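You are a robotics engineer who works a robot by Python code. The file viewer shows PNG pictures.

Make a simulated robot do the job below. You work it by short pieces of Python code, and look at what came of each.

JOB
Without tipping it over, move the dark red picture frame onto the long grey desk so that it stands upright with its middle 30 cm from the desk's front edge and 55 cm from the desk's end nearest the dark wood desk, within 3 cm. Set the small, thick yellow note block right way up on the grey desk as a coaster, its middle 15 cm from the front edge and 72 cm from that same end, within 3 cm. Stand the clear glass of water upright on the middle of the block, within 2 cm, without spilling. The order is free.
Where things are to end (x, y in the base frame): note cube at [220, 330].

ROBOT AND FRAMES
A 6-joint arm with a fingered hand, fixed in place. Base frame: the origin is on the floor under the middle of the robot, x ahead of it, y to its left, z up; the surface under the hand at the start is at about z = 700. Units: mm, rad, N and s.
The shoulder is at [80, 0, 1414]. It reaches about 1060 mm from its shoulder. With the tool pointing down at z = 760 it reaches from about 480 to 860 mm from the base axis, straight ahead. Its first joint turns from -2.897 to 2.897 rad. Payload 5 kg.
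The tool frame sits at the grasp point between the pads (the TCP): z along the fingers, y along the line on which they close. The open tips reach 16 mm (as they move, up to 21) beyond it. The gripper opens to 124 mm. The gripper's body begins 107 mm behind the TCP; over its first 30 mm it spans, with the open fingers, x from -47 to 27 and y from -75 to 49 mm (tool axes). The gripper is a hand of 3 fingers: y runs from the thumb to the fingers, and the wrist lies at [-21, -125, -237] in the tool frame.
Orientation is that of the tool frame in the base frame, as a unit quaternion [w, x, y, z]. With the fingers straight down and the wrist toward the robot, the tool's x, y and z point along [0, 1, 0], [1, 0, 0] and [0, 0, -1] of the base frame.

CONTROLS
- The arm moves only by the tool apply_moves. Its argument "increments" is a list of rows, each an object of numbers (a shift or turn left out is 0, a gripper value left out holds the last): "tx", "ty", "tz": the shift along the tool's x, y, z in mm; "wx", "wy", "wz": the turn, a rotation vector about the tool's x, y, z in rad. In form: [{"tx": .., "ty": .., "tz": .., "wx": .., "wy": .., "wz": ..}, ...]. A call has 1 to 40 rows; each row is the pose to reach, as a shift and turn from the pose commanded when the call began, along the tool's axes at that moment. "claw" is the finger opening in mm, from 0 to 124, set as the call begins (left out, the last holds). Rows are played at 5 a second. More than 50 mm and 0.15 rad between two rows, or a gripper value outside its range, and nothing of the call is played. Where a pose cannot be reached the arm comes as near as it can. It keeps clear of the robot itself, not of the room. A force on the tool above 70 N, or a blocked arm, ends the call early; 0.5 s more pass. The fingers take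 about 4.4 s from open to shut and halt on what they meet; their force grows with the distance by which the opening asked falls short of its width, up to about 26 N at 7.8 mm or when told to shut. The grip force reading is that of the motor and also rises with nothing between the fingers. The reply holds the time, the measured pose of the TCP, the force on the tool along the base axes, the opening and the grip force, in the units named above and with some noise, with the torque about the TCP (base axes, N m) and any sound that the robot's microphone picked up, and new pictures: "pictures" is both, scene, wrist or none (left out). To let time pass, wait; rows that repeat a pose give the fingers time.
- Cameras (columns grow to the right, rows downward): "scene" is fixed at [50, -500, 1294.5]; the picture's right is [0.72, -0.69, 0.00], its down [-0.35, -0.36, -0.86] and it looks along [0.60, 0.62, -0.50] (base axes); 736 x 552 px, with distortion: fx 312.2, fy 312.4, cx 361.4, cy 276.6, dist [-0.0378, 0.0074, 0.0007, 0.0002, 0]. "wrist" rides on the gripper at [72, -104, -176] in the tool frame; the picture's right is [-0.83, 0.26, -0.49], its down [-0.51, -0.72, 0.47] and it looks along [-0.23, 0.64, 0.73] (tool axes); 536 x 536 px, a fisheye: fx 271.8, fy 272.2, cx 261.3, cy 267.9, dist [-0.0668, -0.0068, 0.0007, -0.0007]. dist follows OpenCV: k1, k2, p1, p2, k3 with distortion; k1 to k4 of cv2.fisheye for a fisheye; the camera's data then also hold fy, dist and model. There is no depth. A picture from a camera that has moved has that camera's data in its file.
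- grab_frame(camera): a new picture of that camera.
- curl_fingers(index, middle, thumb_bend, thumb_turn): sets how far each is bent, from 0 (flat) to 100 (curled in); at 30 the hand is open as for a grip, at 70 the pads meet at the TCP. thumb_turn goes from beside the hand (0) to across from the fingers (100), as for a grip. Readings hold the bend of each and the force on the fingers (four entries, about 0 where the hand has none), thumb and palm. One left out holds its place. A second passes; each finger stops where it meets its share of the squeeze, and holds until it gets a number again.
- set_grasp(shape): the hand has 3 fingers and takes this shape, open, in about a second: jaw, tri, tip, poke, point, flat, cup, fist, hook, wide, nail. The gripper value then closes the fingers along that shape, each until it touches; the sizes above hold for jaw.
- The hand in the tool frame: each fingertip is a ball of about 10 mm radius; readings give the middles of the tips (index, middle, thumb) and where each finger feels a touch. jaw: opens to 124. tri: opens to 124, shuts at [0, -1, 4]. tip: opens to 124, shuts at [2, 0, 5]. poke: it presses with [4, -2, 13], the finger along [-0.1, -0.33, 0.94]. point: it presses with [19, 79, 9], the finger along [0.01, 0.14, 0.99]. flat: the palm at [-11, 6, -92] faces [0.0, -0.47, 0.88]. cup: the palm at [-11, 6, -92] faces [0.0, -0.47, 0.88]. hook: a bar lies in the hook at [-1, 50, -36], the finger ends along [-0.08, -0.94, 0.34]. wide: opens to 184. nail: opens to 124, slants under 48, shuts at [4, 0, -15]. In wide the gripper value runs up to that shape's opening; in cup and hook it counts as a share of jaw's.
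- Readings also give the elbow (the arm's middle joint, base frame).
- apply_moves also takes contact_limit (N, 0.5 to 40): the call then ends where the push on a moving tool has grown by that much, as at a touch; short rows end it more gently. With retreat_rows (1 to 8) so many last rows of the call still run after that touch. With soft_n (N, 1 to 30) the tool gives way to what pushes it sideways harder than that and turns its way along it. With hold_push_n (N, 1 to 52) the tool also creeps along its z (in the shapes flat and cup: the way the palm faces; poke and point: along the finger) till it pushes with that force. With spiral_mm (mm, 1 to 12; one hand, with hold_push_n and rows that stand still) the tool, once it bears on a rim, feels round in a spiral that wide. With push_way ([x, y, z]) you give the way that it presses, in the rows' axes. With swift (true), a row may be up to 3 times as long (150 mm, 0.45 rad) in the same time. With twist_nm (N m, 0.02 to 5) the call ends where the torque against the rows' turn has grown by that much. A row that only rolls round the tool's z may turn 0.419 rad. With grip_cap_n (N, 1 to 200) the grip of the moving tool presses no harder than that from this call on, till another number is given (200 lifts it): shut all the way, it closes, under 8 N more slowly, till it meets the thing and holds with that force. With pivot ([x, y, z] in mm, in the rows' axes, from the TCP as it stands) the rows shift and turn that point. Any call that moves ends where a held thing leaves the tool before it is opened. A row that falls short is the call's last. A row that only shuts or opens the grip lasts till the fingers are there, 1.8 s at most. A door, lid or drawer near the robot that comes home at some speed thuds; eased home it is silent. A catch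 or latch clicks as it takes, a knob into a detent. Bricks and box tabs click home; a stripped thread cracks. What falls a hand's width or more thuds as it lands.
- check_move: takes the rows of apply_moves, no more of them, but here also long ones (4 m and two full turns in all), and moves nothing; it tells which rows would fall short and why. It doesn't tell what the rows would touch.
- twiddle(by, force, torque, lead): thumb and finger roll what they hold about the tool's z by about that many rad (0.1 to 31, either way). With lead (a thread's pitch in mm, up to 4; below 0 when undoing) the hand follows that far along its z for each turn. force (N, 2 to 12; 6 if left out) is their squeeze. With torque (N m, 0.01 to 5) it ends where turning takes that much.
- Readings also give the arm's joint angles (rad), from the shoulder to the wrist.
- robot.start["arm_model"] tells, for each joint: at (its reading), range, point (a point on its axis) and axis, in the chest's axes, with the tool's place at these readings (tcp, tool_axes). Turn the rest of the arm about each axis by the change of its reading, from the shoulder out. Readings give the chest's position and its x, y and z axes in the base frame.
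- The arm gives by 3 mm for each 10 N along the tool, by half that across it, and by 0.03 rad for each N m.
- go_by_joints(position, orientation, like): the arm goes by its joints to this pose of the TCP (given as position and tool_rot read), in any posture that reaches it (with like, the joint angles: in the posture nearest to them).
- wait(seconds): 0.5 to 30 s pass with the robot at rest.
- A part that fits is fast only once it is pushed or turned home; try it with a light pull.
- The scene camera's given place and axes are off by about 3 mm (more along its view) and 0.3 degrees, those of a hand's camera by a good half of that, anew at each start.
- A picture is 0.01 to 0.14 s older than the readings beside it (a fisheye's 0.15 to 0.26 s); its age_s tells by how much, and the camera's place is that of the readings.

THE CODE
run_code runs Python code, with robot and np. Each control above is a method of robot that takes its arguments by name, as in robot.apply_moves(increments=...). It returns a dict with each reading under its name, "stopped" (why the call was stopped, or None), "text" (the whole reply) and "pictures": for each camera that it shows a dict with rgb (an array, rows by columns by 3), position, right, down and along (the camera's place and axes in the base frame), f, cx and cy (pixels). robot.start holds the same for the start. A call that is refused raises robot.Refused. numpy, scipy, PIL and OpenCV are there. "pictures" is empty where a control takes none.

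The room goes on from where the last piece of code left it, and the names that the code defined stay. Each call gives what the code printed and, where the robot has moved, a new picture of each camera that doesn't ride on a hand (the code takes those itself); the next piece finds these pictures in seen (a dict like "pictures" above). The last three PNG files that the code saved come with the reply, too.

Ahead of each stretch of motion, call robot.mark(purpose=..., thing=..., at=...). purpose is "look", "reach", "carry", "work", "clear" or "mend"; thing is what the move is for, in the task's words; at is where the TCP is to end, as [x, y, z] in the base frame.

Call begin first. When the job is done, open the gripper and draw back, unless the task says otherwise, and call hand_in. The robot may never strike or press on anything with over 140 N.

Request:
begin()

```text
The code runs in /workdir/runs/start0.
time: 0.0
position: [630.3, 438.5, 1132.2]
tool_rot: [0.0, 0.708, 0.707, 0.001]
wrist_force: [-0.5, -0.3, -0.5]
torque: [-0.05, -0.01, -0.01]
finger_gap: 123.8
gripper_force: 0.1
shape: jaw
bend: [30.0, 30.0, 30.0, 97.0]
finger forces: [0.1, 0.0, 0.1, 0.0, 0.0, 0.1]
fingertips: [[9.5, 71.1, 3.8], [-15.8, 72.0, 4.4], [-0.7, -71.7, 1.7]]
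joint angles: [-0.777, 0.742, 0.0, 1.625, -0.454, -1.845, 0.534]
elbow: [300.5, 221.4, 1133.7]
chest position: [-1.0, 0.6, 1412.8]
chest axes: [[1.0, 0.0, 0.0], [0.0, 1.0, -0.0001], [0.0, 0.0001, 1.0]]
at 0 s; pictures: scene
```

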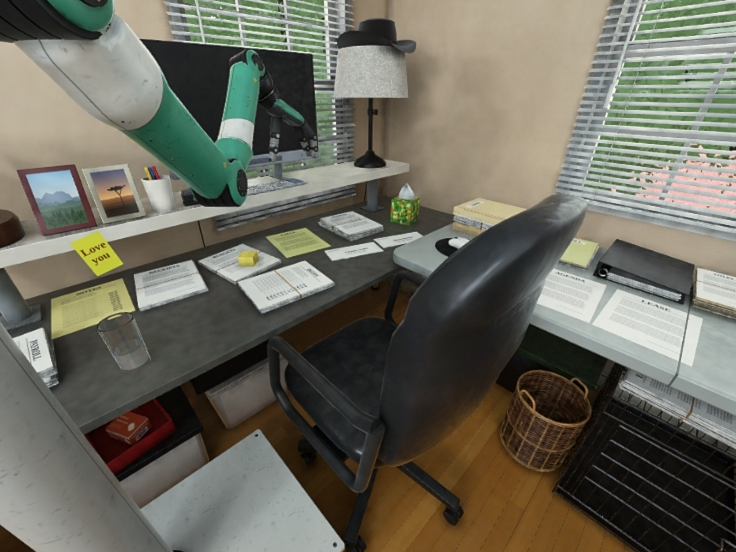

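```python
from PIL import Image
import cv2, json
print(robot.start.keys())
for k,v in robot.start.items():
    if k not in('pictures',): print(k, v)
for k,p in robot.start['pictures'].items():
    print(k,{a:b for a,b in p.items() if a!='rgb'})
s=robot.grab_frame(camera='scene'); 
print(s.keys())
w=robot.grab_frame(camera='wrist')
S0=s['pictures']['scene']; W0=w['pictures']['wrist']
print({a:b for a,b in W0.items() if a!='rgb'})
Image.fromarray(S0['rgb']).resize((1472,1104),Image.LANCZOS).save('s.png')
Image.fromarray(W0['rgb']).resize((1072,1072),Image.LANCZOS).save('w.png')
```

```text
dict_keys(['stopped', 'text', 'time', 'position', 'tool_rot', 'wrist_force', 'torque', 'finger_gap', 'gripper_force', 'shape', 'bend', 'finger forces', 'fingertips', 'joint angles', 'elbow', 'chest position', 'chest axes', 'pictures', 'arm_model'])
stopped None
text time: 0.0
position: [630.3, 438.5, 1132.2]
tool_rot: [0.0, 0.708, 0.707, 0.001]
wrist_force: [-0.5, -0.3, -0.5]
torque: [-0.05, -0.01, -0.01]
finger_gap: 123.8
gripper_force: 0.1
shape: jaw
bend: [30.0, 30.0, 30.0, 97.0]
finger forces: [0.1, 0.0, 0.1, 0.0, 0.0, 0.1]
fingertips: [[9.5, 71.1, 3.8], [-15.8, 72.0, 4.4], [-0.7, -71.7, 1.7]]
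joint angles: [-0.777, 0.742, 0.0, 1.625, -0.454, -1.845, 0.534]
elbow: [300.5, 221.4, 1133.7]
chest position: [-1.0, 0.6, 1412.8]
chest axes: [[1.0, 0.0, 0.0], [0.0, 1.0, -0.0001], [0.0, 0.0001, 1.0]]
time 0.0
position [630.3, 438.5, 1132.2]
tool_rot [0.0, 0.708, 0.707, 0.001]
wrist_force [-0.5, -0.3, -0.5]
torque [-0.05, -0.01, -0.01]
finger_gap 123.8
gripper_force 0.1
shape jaw
bend [30.0, 30.0, 30.0, 97.0]
finger forces [0.1, 0.0, 0.1, 0.0, 0.0, 0.1]
fingertips [[9.5, 71.1, 3.8], [-15.8, 72.0, 4.4], [-0.7, -71.7, 1.7]]
joint angles [-0.777, 0.742, 0.0, 1.625, -0.454, -1.845, 0.534]
elbow [300.5, 221.4, 1133.7]
chest position [-1.0, 0.6, 1412.8]
chest axes [[1.0, 0.0, 0.0], [0.0, 1.0, -0.0001], [0.0, 0.0001, 1.0]]
arm_model {'at': [-0.7772, 0.74229, 0.0, 1.62473, -0.45379, -1.84481, 0.53459], 'range': [[-2.86234, 2.86234], [-1.15192, 2.16421], [0.0, 0.0], [0.03491, 2.56563], [-2.86234, 2.86234], [-2.00713, 0.95993], [-3.00197, 3.00197]], 'point': [[80.0, -0.1, 106.9], [80.0, -0.1, 0.2], [140.0, 58.9, -91.5], [300.8, 217.1, -278.8], [379.7, 294.7, -222.3], [504.5, 417.5, -43.5], [546.6, 417.5, -99.4]], 'axis': [[0.0, 0.0001, -1.0], [0.7012, -0.7129, 0.0], [0.0, 0.0, 0.0], [0.7012, -0.7129, 0.0], [0.4986, 0.4904, 0.7148], [0.4069, -0.8605, 0.3065], [0.6019, 0.0001, -0.7986]], 'slides': [False, False, False, False, False, False, False], 'tcp': [629.3, 438.9, -280.9], 'tool_axes': [[0.0, 1.0, 0.0002], [1.0, 0.0, 0.0001], [0.0001, 0.0002, -1.0]]}
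scene {'position': array([  50. , -500. , 1294.5]), 'right': array([ 0.7205, -0.6934,  0.    ]), 'down': array([-0.3482, -0.3618, -0.8648]), 'along': array([ 0.5997,  0.6231, -0.5022]), 'f': 312.2, 'cx': 361.4, 'cy': 276.6, 'fy': 312.4, 'dist': array([-0.0378,  0.0074,  0.0007,  0.0002,  0.    ]), 'model': 'radial', 'age_s': 0.07}
wrist {'position': array([ 525.4,  512.2, 1307.3]), 'right': array([ 0.2598, -0.8298,  0.494 ]), 'down': array([-0.7213, -0.5068, -0.472 ]), 'along': array([ 0.642 , -0.2337, -0.7302]), 'f': 271.8, 'cx': 261.3, 'cy': 267.9, 'fy': 272.2, 'dist': array([-0.0668, -0.0068,  0.0007, -0.0007]), 'model': 'fisheye', 'age_s': 0.228}
dict_keys(['stopped', 'text', 'taken', 'pictures'])
{'position': array([ 525.4,  512.2, 1307.3]), 'right': array([ 0.2598, -0.8298,  0.494 ]), 'down': array([-0.7213, -0.5068, -0.472 ]), 'along': array([ 0.642 , -0.2337, -0.7302]), 'f': 271.8, 'cx': 261.3, 'cy': 267.9, 'fy': 272.2, 'dist': array([-0.0668, -0.0068,  0.0007, -0.0007]), 'model': 'fisheye', 'age_s': 0.228}
at 0 s; pictures: s.png, w.png
```

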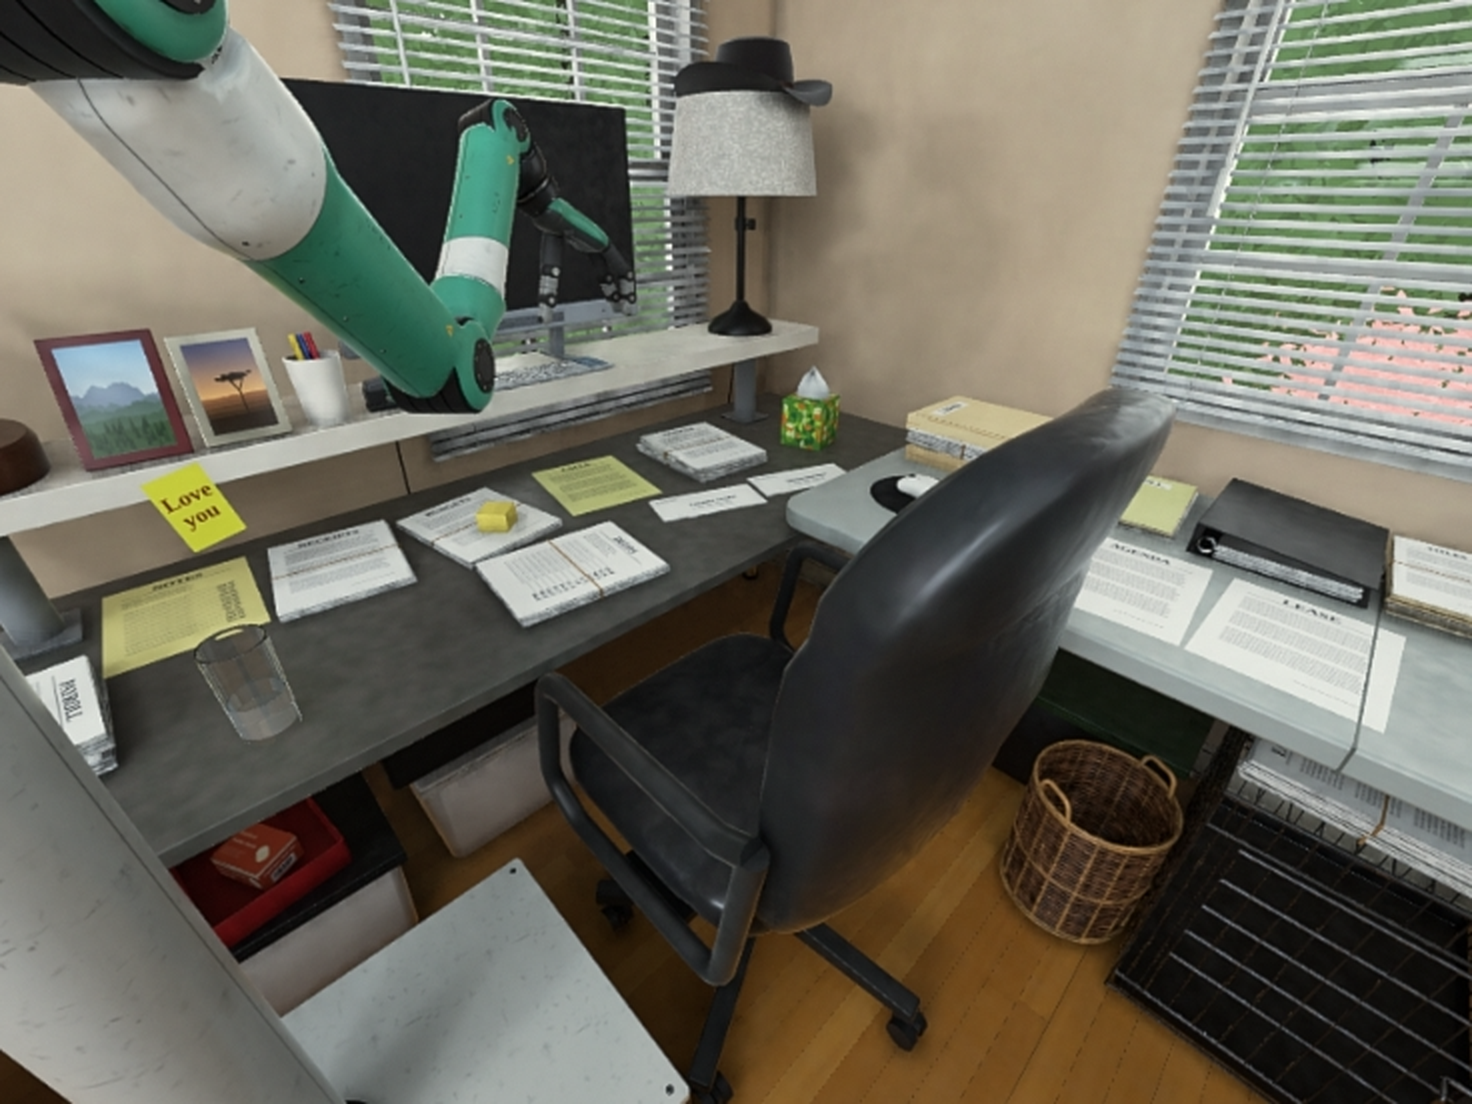

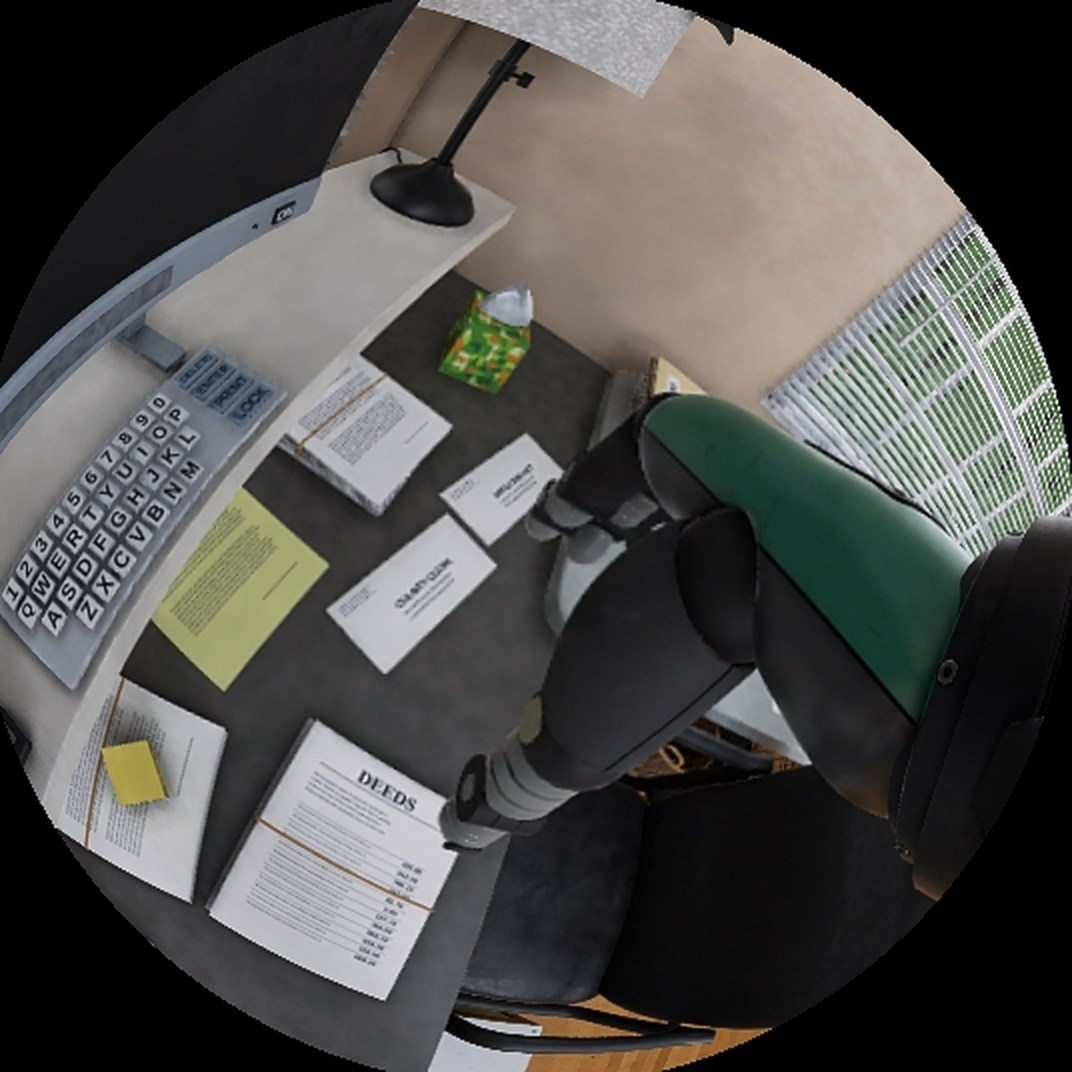

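```python
from scipy.spatial.transform import Rotation as Rot
from scipy.optimize import least_squares
np.set_printoptions(precision=3,suppress=True,linewidth=150)
def KD(c): return np.array([[c['f'],0,c['cx']],[0,c['fy'],c['cy']],[0,0,1.]]),np.array(c['dist'],float)
def RC(c): return np.array([c['right'],c['down'],c['along']]).T
def ray(c,uv):
    K,D=KD(c); p=np.array(uv,float).reshape(1,1,2)
    n=(cv2.fisheye.undistortPoints(p,K,D) if c['model']=='fisheye' else cv2.undistortPointsIter(p,K,D,None,None,(3,100,1e-9))).ravel()
    d=RC(c)@np.array([n[0],n[1],1]); return d/np.linalg.norm(d)
def proj(c,P):
    P=np.atleast_2d(np.array(P,float)); q=(P-c['position'])@np.linalg.inv(RC(c)).T
    K,D=KD(c)
    if c['model']=='fisheye':
        r=np.hypot(q[:,0],q[:,1]); th=np.arctan2(r,q[:,2]); td=th*(1+D[0]*th**2+D[1]*th**4+D[2]*th**6+D[3]*th**8)
        return np.c_[K[0,0]*td*q[:,0]/r+K[0,2],K[1,1]*td*q[:,1]/r+K[1,2]]
    return cv2.projectPoints(q.reshape(-1,1,3),np.zeros(3),np.zeros(3),K,D)[0].reshape(-1,2)
def onz(c,uv,z):
    d=ray(c,uv); return c['position']+d*(z-c['position'][2])/d[2]
def onp(c,uv,ax,v):
    d=ray(c,uv); return c['position']+d*(v-c['position'][ax])/d[ax]
def tri(*obs):
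    A=np.zeros((3,3));b=np.zeros(3)
    for c,uv in obs:
        d=ray(c,uv);M=np.eye(3)-np.outer(d,d);A+=M;b+=M@c['position']
    P=np.linalg.solve(A,b)
    return P,[float(np.linalg.norm(proj(c,P)[0]-uv)) for c,uv in obs]
from PIL import ImageDraw
def crop(c,box,name,k=8,pts=None,lines=None,grid=10,gam=1.0):
    x0,y0,x1,y1=box
    a=c['rgb'][y0:y1,x0:x1]
    if gam!=1: a=(255*(a/255.)**gam)
    im=Image.fromarray(np.clip(a,0,255).astype(np.uint8)).resize(((x1-x0)*k,(y1-y0)*k),Image.BICUBIC)
    d=ImageDraw.Draw(im)
    f=lambda u,v:((u-x0+.5)*k,(v-y0+.5)*k)
    for u in range(-(-x0//grid)*grid,x1,grid):
        X=f(u,0)[0]; d.line([X,0,X,8],fill=(0,255,255)); d.text((X+2,8),str(u),fill=(0,255,255))
        for v in range(-(-y0//grid)*grid,y1,grid):
            Y=f(0,v)[1]; d.point([(X,Y),(X+1,Y),(X-1,Y),(X,Y+1),(X,Y-1)],fill=(0,255,255))
    for v in range(-(-y0//grid)*grid,y1,grid):
        Y=f(0,v)[1]; d.line([0,Y,8,Y],fill=(0,255,255)); d.text((10,Y-4),str(v),fill=(0,255,255))
    if pts is not None:
        for u,v in pts:
            X,Y=f(u,v); d.ellipse([X-2,Y-2,X+2,Y+2],outline=(255,0,0))
    if lines is not None:
        for L in lines: d.line([f(u,v) for u,v in L],fill=(255,0,255))
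    im.save(name)
def avg(cam,n=8):
    ps=[robot.grab_frame(camera=cam)['pictures'][cam] for i in range(n)]
    c=dict(ps[-1]); c['rgb']=np.mean([p['rgb'].astype(float) for p in ps],0)
    for k in('position','right','down','along'): c[k]=np.mean([p[k] for p in ps],0)
    return c
S0=avg('scene',10); W0=avg('wrist',6)
crop(S0,(0,145,160,285),'a.png',7)
crop(S0,(80,295,180,385),'b.png',10)
crop(S0,(190,230,350,325),'c.png',8)
```

```text
at 0 s; pictures: a.png, b.png, c.png
```

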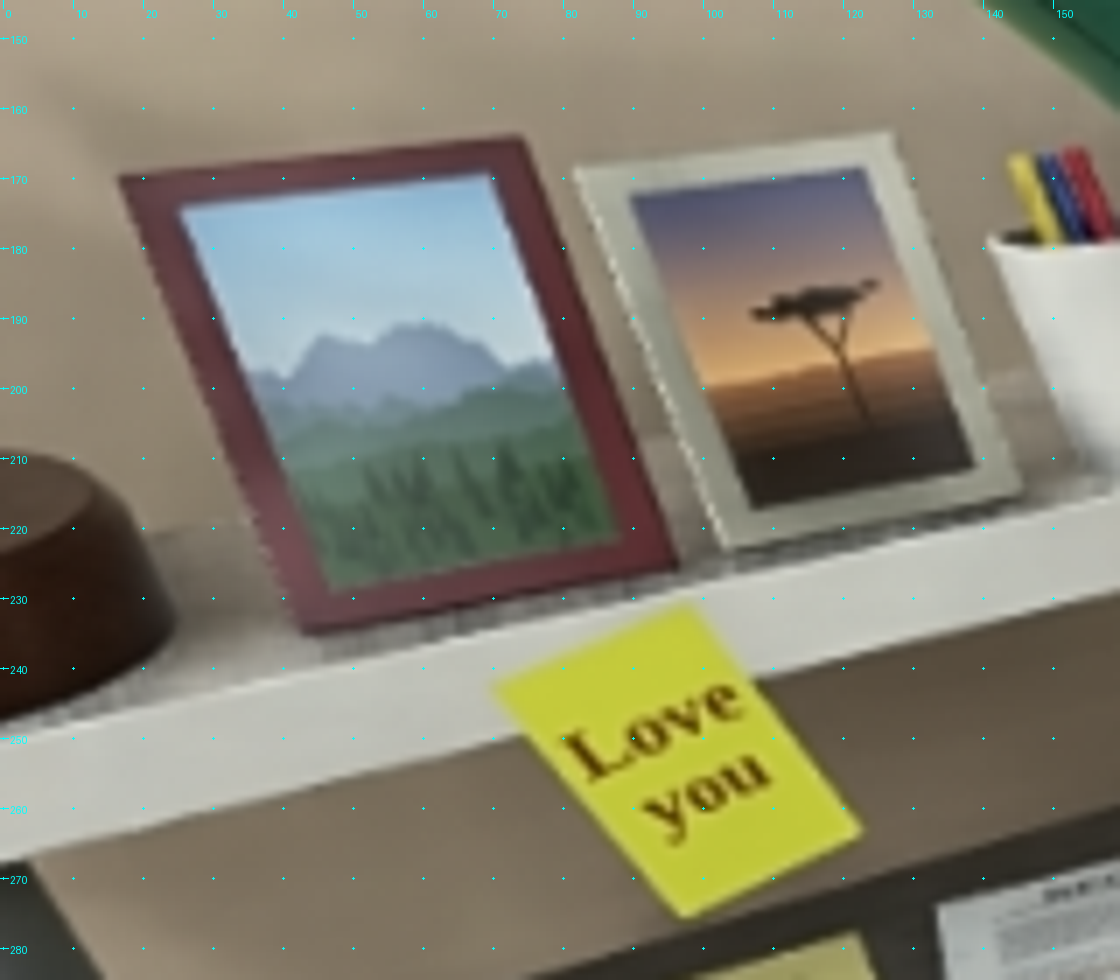

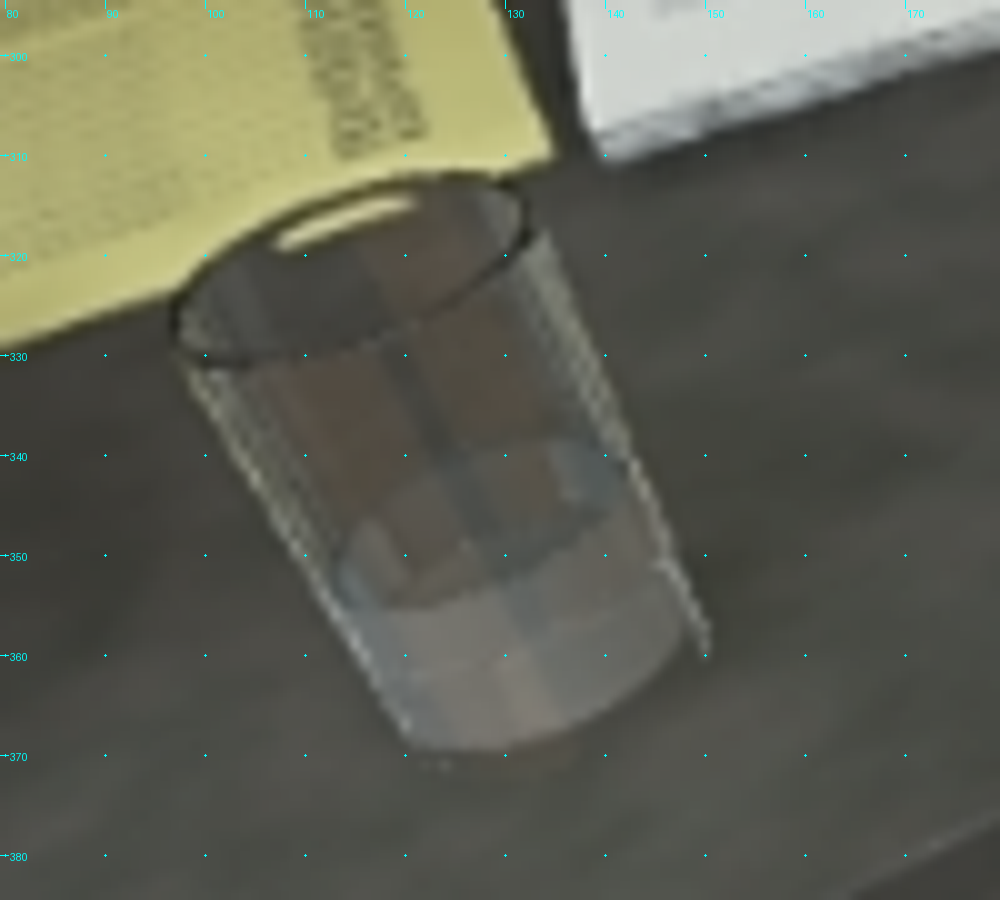

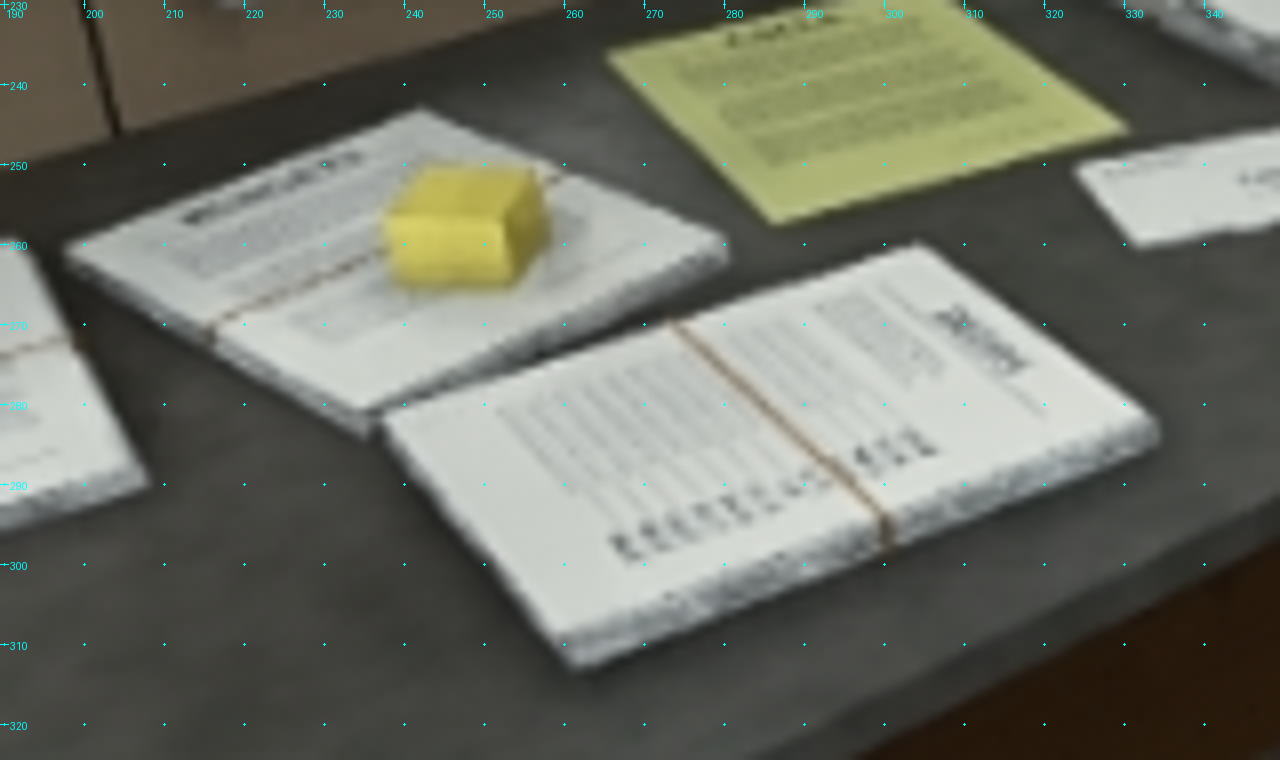

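```python
crop(W0,(10,325,130,465),'a.png',8)
crop(W0,(60,160,300,350),'b.png',5)
crop(S0,(300,150,480,280),'c.png',7)
```

```text
at 0 s; pictures: a.png, b.png, c.png
```

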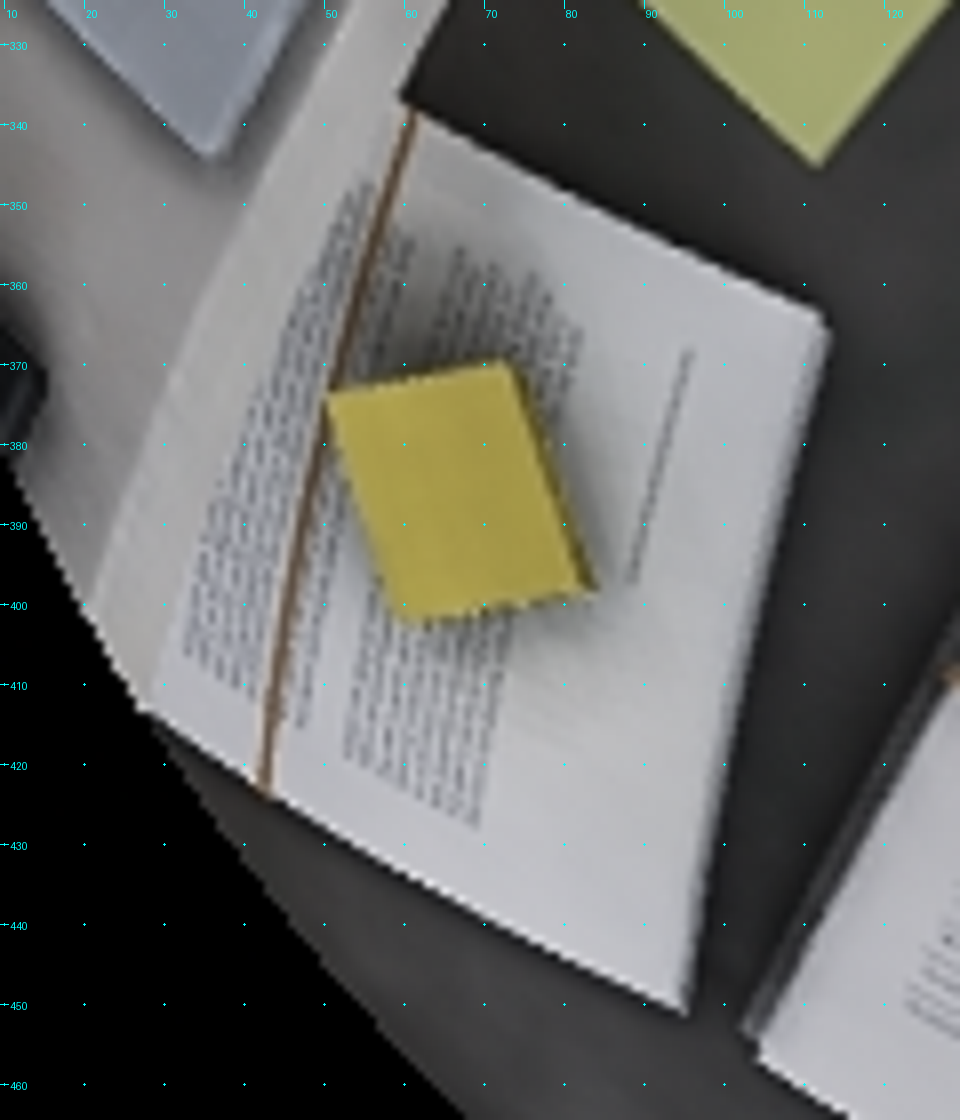

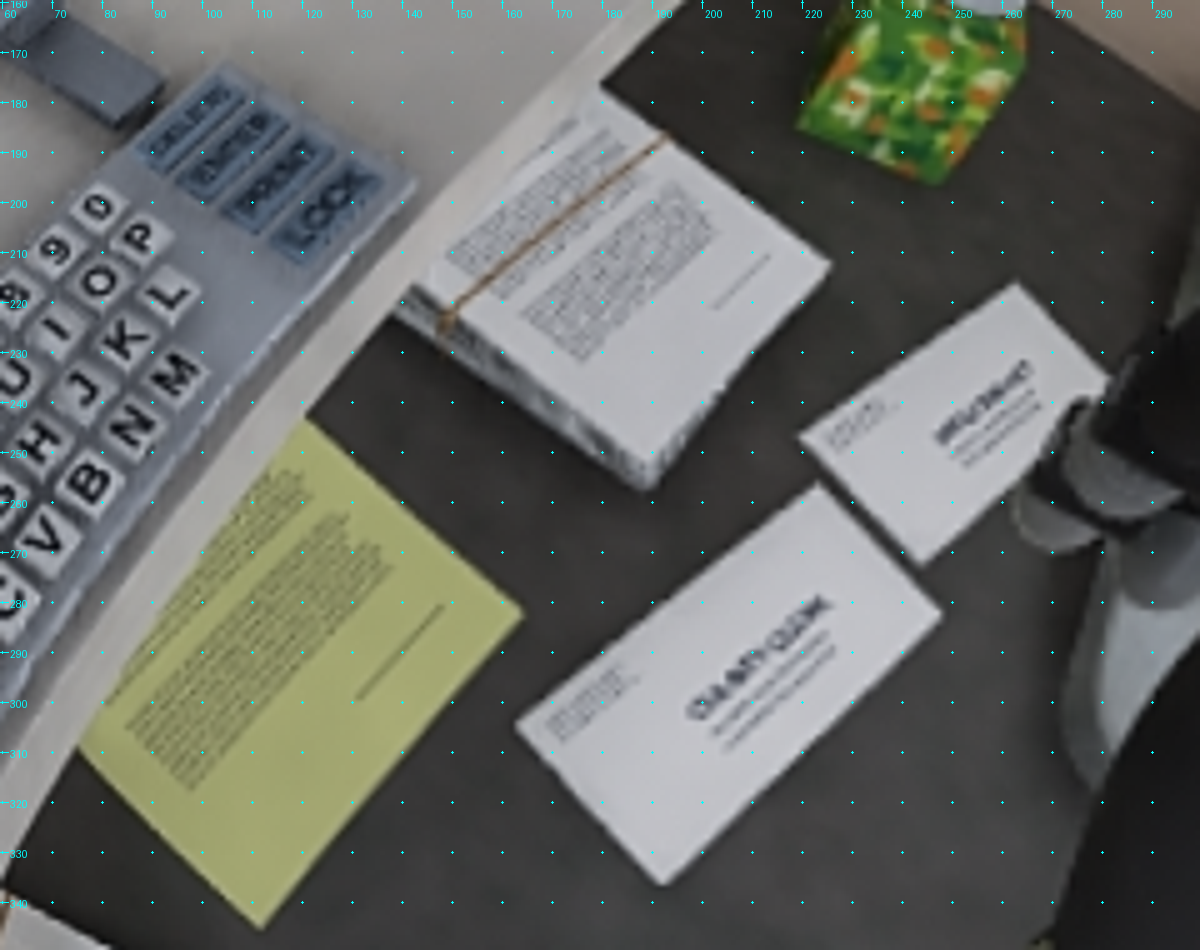

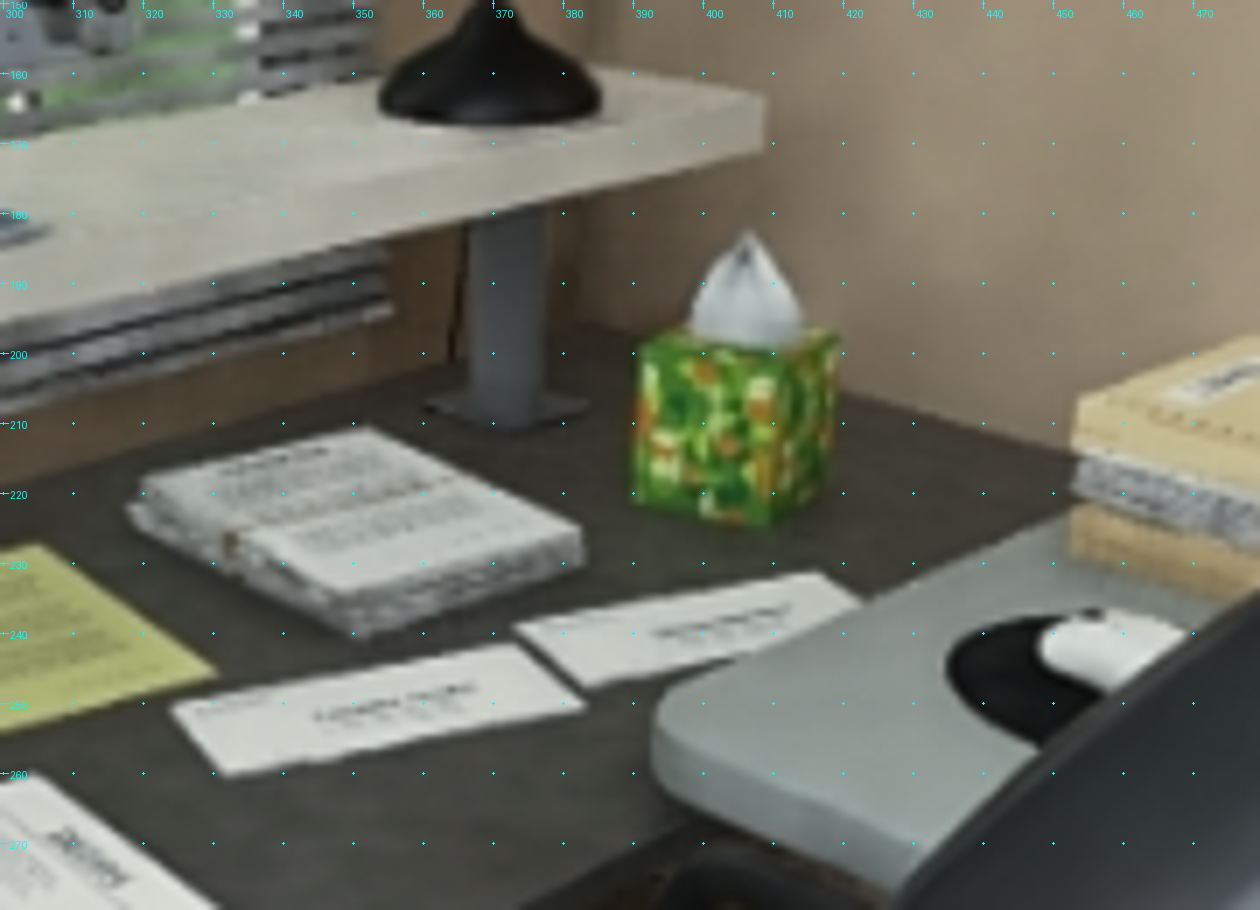

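```python
M={'green1':((286.3,257.4),(111.6,345.5)),'green2':((331,245.9),(164.5,282.2)),
'env1':((323.5,250.3),(162.3,304.5)),'env2':((331.7,260.4),(192,336.8)),'env3':((383.5,250.4),(248.2,282.4)),'env4':((372.7,241.4),(223,255.6)),
'env5':((372.8,238.8),(219,246.7)),'env6':((383.5,248),(243.8,273)),'env7':((416,231),(263,215.7)),
'blk_a':((237.3,256.6),(59.5,402.8)),'blk_b':((252.2,257),(81.6,398.2)),'blk_c':((256.9,250.3),(72.3,369.3)),'blk_d':((242.7,250),(50.3,373.7)),
'bud1':((235,281.2),(94.8,451.3)),'bud2':((280.3,258.8),(111.8,363.8)),
'shelf':((409,163.3),(257,103.5)),'deeds':((237.3,281.5),(104.3,456.5))}
for k,(a,b) in M.items(): print(k,*tri((S0,a),(W0,b)))
for uv in [(80,428),(180,376),(275,325),(349,288),(390,267)]: print('edge',onz(S0,uv,700))
for uv in [(25,300),(204,246),(300,219)]: print('back',onz(S0,uv,700))
print(proj(S0,[[220,330,700],[50,480,700],[390,480,700]]))
```

```text
green1 [641.233 580.976 697.812] [0.8280916422569801, 1.381580266316462]
green2 [856.646 543.715 694.468] [0.6725383063673167, 1.1846729885302332]
env1 [796.432 520.92  700.175] [0.5562164918121956, 0.9781908160489176]
env2 [761.456 421.252 698.987] [0.687054117355202, 1.1484970593262263]
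env3 [990.562 338.304 697.639] [0.5434905120268375, 0.8298345761102991]
env4 [1025.869  439.11   698.848] [0.3743794534300129, 0.6034164097878516]
env5 [1048.665  461.405  697.86 ] [0.5201579695826206, 0.8405683880374877]
env6 [1014.631  360.199  694.286] [0.5222848901158311, 0.8016468869858527]
env7 [1277.839  377.301  699.378] [0.26934533621817186, 0.37243432777982477]
blk_a [452.457 624.313 752.816] [1.0401398587914208, 1.4380708581308144]
blk_b [494.089 584.756 750.338] [1.2701547913245417, 1.9099428989890943]
blk_c [536.844 627.001 750.656] [1.1127438937435439, 1.7665272652235888]
blk_d [495.428 666.97  752.544] [0.9585627426247334, 1.4052337888500874]
bud1 [388.082 523.832 710.838] [1.2131048850108168, 1.4476685687811552]
bud2 [601.767 560.746 712.555] [0.8692447875388184, 1.4291365351821619]
shelf [1513.199  635.057  965.74 ] [0.5369763674853825, 0.7214748125033065]
deeds [389.317 501.59  718.601] [0.9563064077212533, 1.1521173791429085]
edge [-106.46   192.202  700.   ]
edge [ 97.21  196.577 700.   ]
edge [372.59  209.239 700.   ]
edge [671.916 209.98  700.   ]
edge [895.523 213.338 700.   ]
back [-193.286  933.054  700.   ]
back [431.511 944.757 700.   ]
back [956.774 936.382 700.   ]
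[[208.753 328.778]
 [132.666 330.457]
 [240.196 288.107]]
at 0 s; pictures: none, as the robot has not moved
```

```python
def ortho(c,z,xr,yr,name,s=1.0,marks=(),step=100,gam=1.0):
    xs=np.arange(xr[0],xr[1],s); ys=np.arange(yr[1],yr[0],-s)
    X,Y=np.meshgrid(xs,ys); P=np.c_[X.ravel(),Y.ravel(),np.full(X.size,z)]
    q=(P-c['position'])@RC(c)
    if c['model']=='fisheye': uv=proj(c,P)
    else:
        x=q[:,0]/q[:,2];y=q[:,1]/q[:,2];r2=x*x+y*y;D=c['dist'];k=1+D[0]*r2+D[1]*r2**2
        uv=np.c_[c['f']*(x*k+2*D[2]*x*y+D[3]*(r2+2*x*x))+c['cx'],c['fy']*(y*k+D[2]*(r2+2*y*y)+2*D[3]*x*y)+c['cy']]
        uv[q[:,2]<1]=-100
    uv=uv.astype(np.float32).reshape(X.shape+(2,))
    a=cv2.remap(c['rgb'].astype(np.float32),uv[...,0],uv[...,1],cv2.INTER_CUBIC)
    a=255*(np.clip(a,0,255)/255)**gam
    im=Image.fromarray(a.astype(np.uint8)); d=ImageDraw.Draw(im)
    f=lambda x,y:((x-xr[0])/s,(yr[1]-y)/s)
    for x in range(-(-xr[0]//step)*step,xr[1],step):
        d.text((f(x,0)[0]+2,2),str(x),fill=(0,255,255))
        for y in range(-(-yr[0]//step)*step,yr[1],step):
            u,v=f(x,y); d.line([u-4,v,u+4,v],fill=(0,255,255)); d.line([u,v-4,u,v+4],fill=(0,255,255))
    for y in range(-(-yr[0]//step)*step,yr[1],step): d.text((2,f(0,y)[1]),str(y),fill=(0,255,255))
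    for m in marks:
        u,v=f(m[0],m[1]); d.ellipse([u-4,v-4,u+4,v+4],outline=(255,0,0))
    im.save(name)
ortho(S0,700,(-400,1100),(50,1000),'a.png',1.0,marks=[(220,330),(50,480)],gam=0.7)
crop(S0,(60,330,240,450),'b.png',7,gam=0.7)
crop(S0,(230,250,410,360),'c.png',7,gam=0.7)
```

```text
at 0 s; pictures: a.png, b.png, c.png
```

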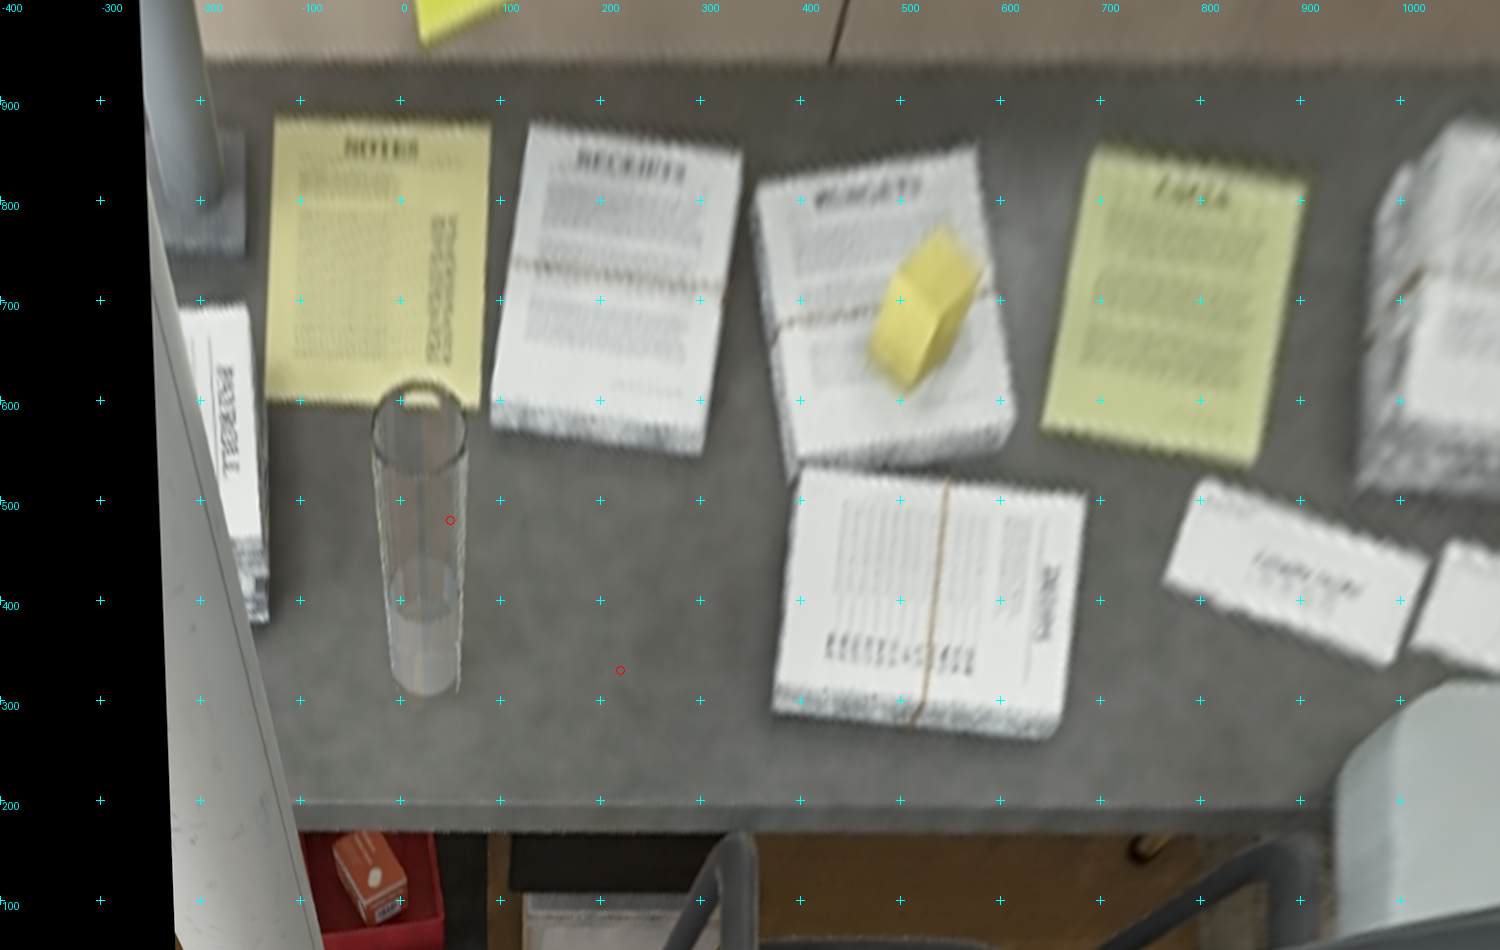

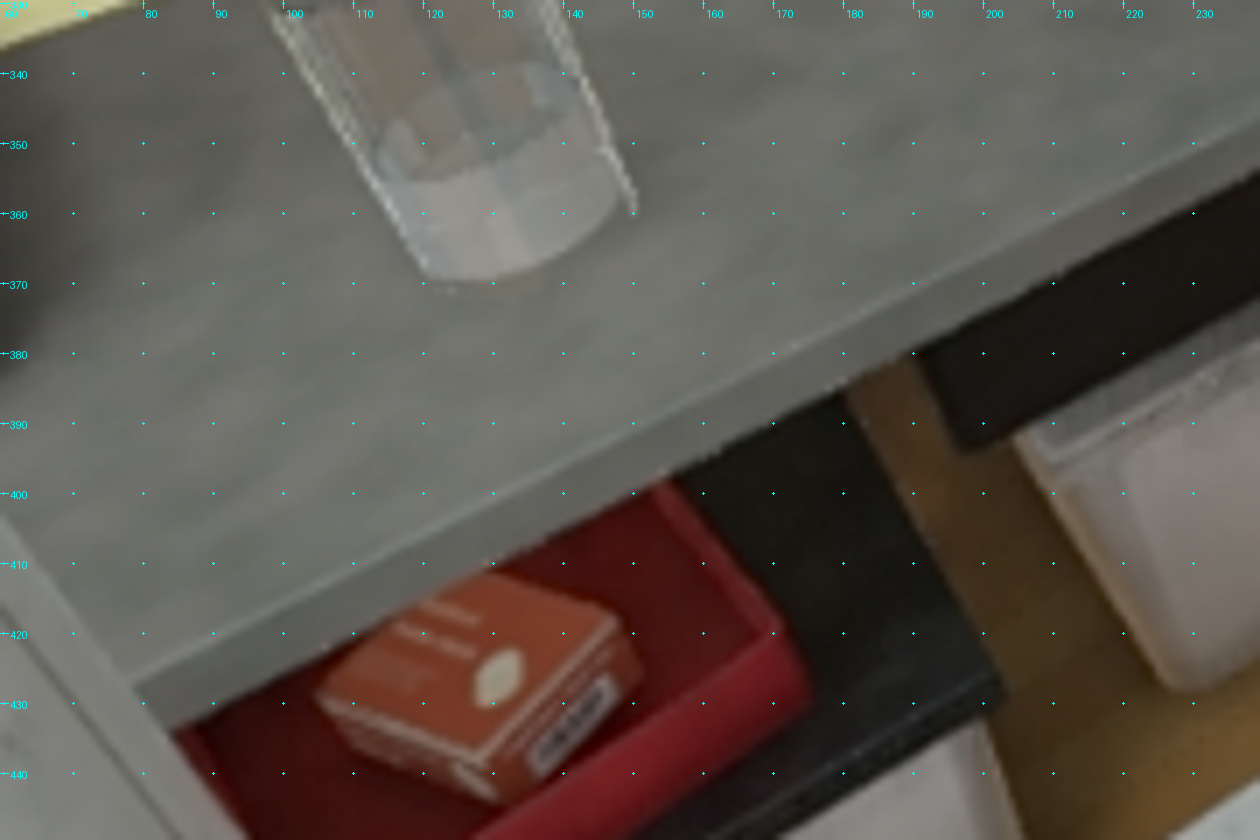

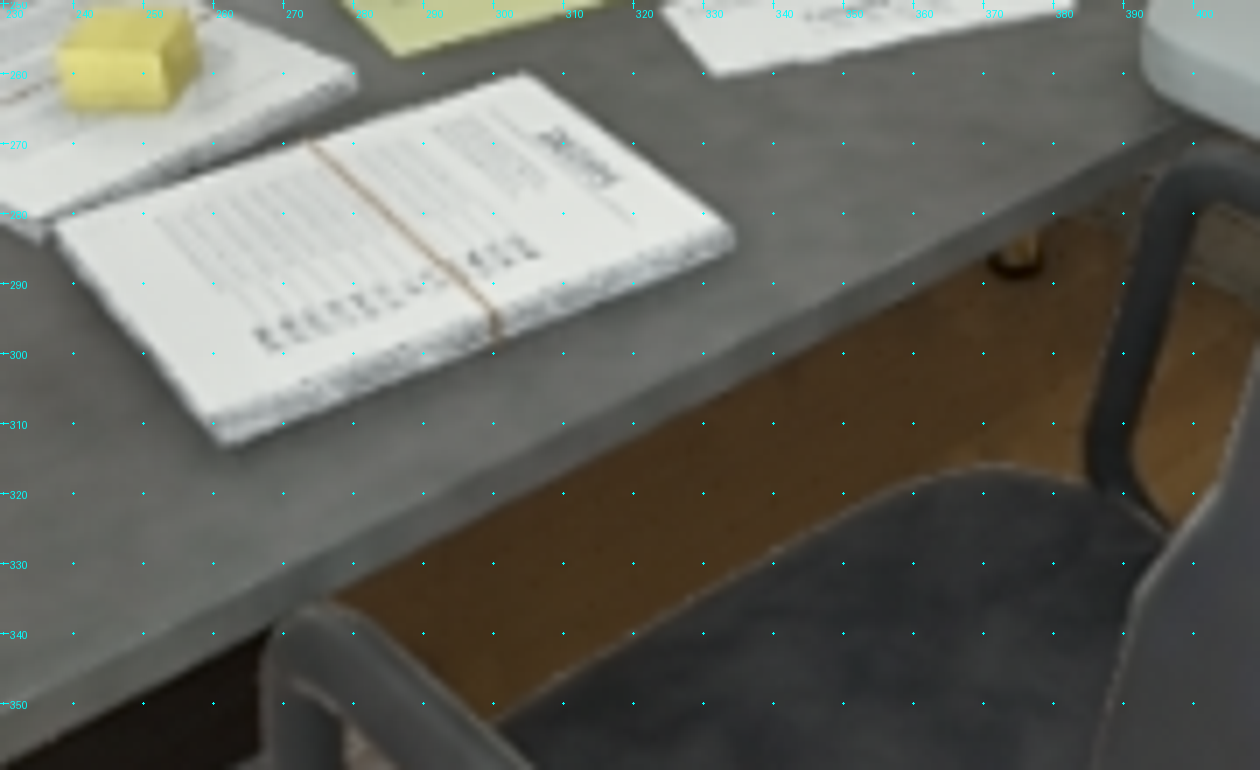

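```python
ortho(W0,700,(150,1300),(50,900),'a.png',1.0,marks=[(220,330),(50,480)],gam=0.7)
for uv in [(0,252),(50,241),(100,229.2),(150,218),(300,184.5),(360,172.8),(409,163.3)]: print('shelf top edge',onz(S0,uv,966), onp(S0,uv,1,635))
for uv in [(0,268.5),(60,252.5),(150,231.7),(300,195.8),(409,170.7)]: print('shelf low edge',onp(S0,uv,1,635))
for uv in [(20,378),(33,363),(50,331),(75,288),(150,194),(200,147),(257,103.5)]: print('W shelf top edge',onz(W0,uv,966))
for uv in [(43,235.3),(96.8,225.6),(103,223),(145.5,215),(160,212),(24,233)]: print('frame bot',onz(S0,uv,966))
crop(S0,(130,20,340,230),'b.png',5,gam=0.7)
crop(W0,(0,60,280,420),'c.png',3,gam=0.9,grid=20)
```

```text
shelf top edge [-133.525  637.036  966.   ] [-133.196  635.     966.588]
shelf top edge [-33.953 635.313 966.   ] [-33.929 635.    966.091]
shelf top edge [ 81.486 641.016 966.   ] [ 81.32  635.    967.732]
shelf top edge [215.34  642.024 966.   ] [214.323 635.    968.02 ]
shelf top edge [798.908 659.108 966.   ] [783.331 635.    972.833]
shelf top edge [1146.772  649.621  966.   ] [1132.823  635.     970.178]
shelf top edge [1524.798  642.777  966.   ] [1514.762  635.     968.236]
shelf low edge [-150.368  635.     925.351]
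shelf low edge [-26.251 635.    928.802]
shelf low edge [201.611 635.    925.307]
shelf low edge [778.018 635.    925.768]
shelf low edge [1519.555  635.     926.931]
W shelf top edge [466.573 647.548 966.   ]
W shelf top edge [499.778 637.432 966.   ]
W shelf top edge [553.394 635.241 966.   ]
W shelf top edge [625.068 636.025 966.   ]
W shelf top edge [836.797 636.919 966.   ]
W shelf top edge [1038.972  636.497  966.   ]
W shelf top edge [1503.946  634.532  966.   ]
frame bot [-47.034 704.718 966.   ]
frame bot [ 78.878 685.101 966.   ]
frame bot [ 96.536 698.662 966.   ]
frame bot [212.156 686.179 966.   ]
frame bot [255.536 684.969 966.   ]
frame bot [-88.212 770.219 966.   ]
at 0 s; pictures: a.png, b.png, c.png
```

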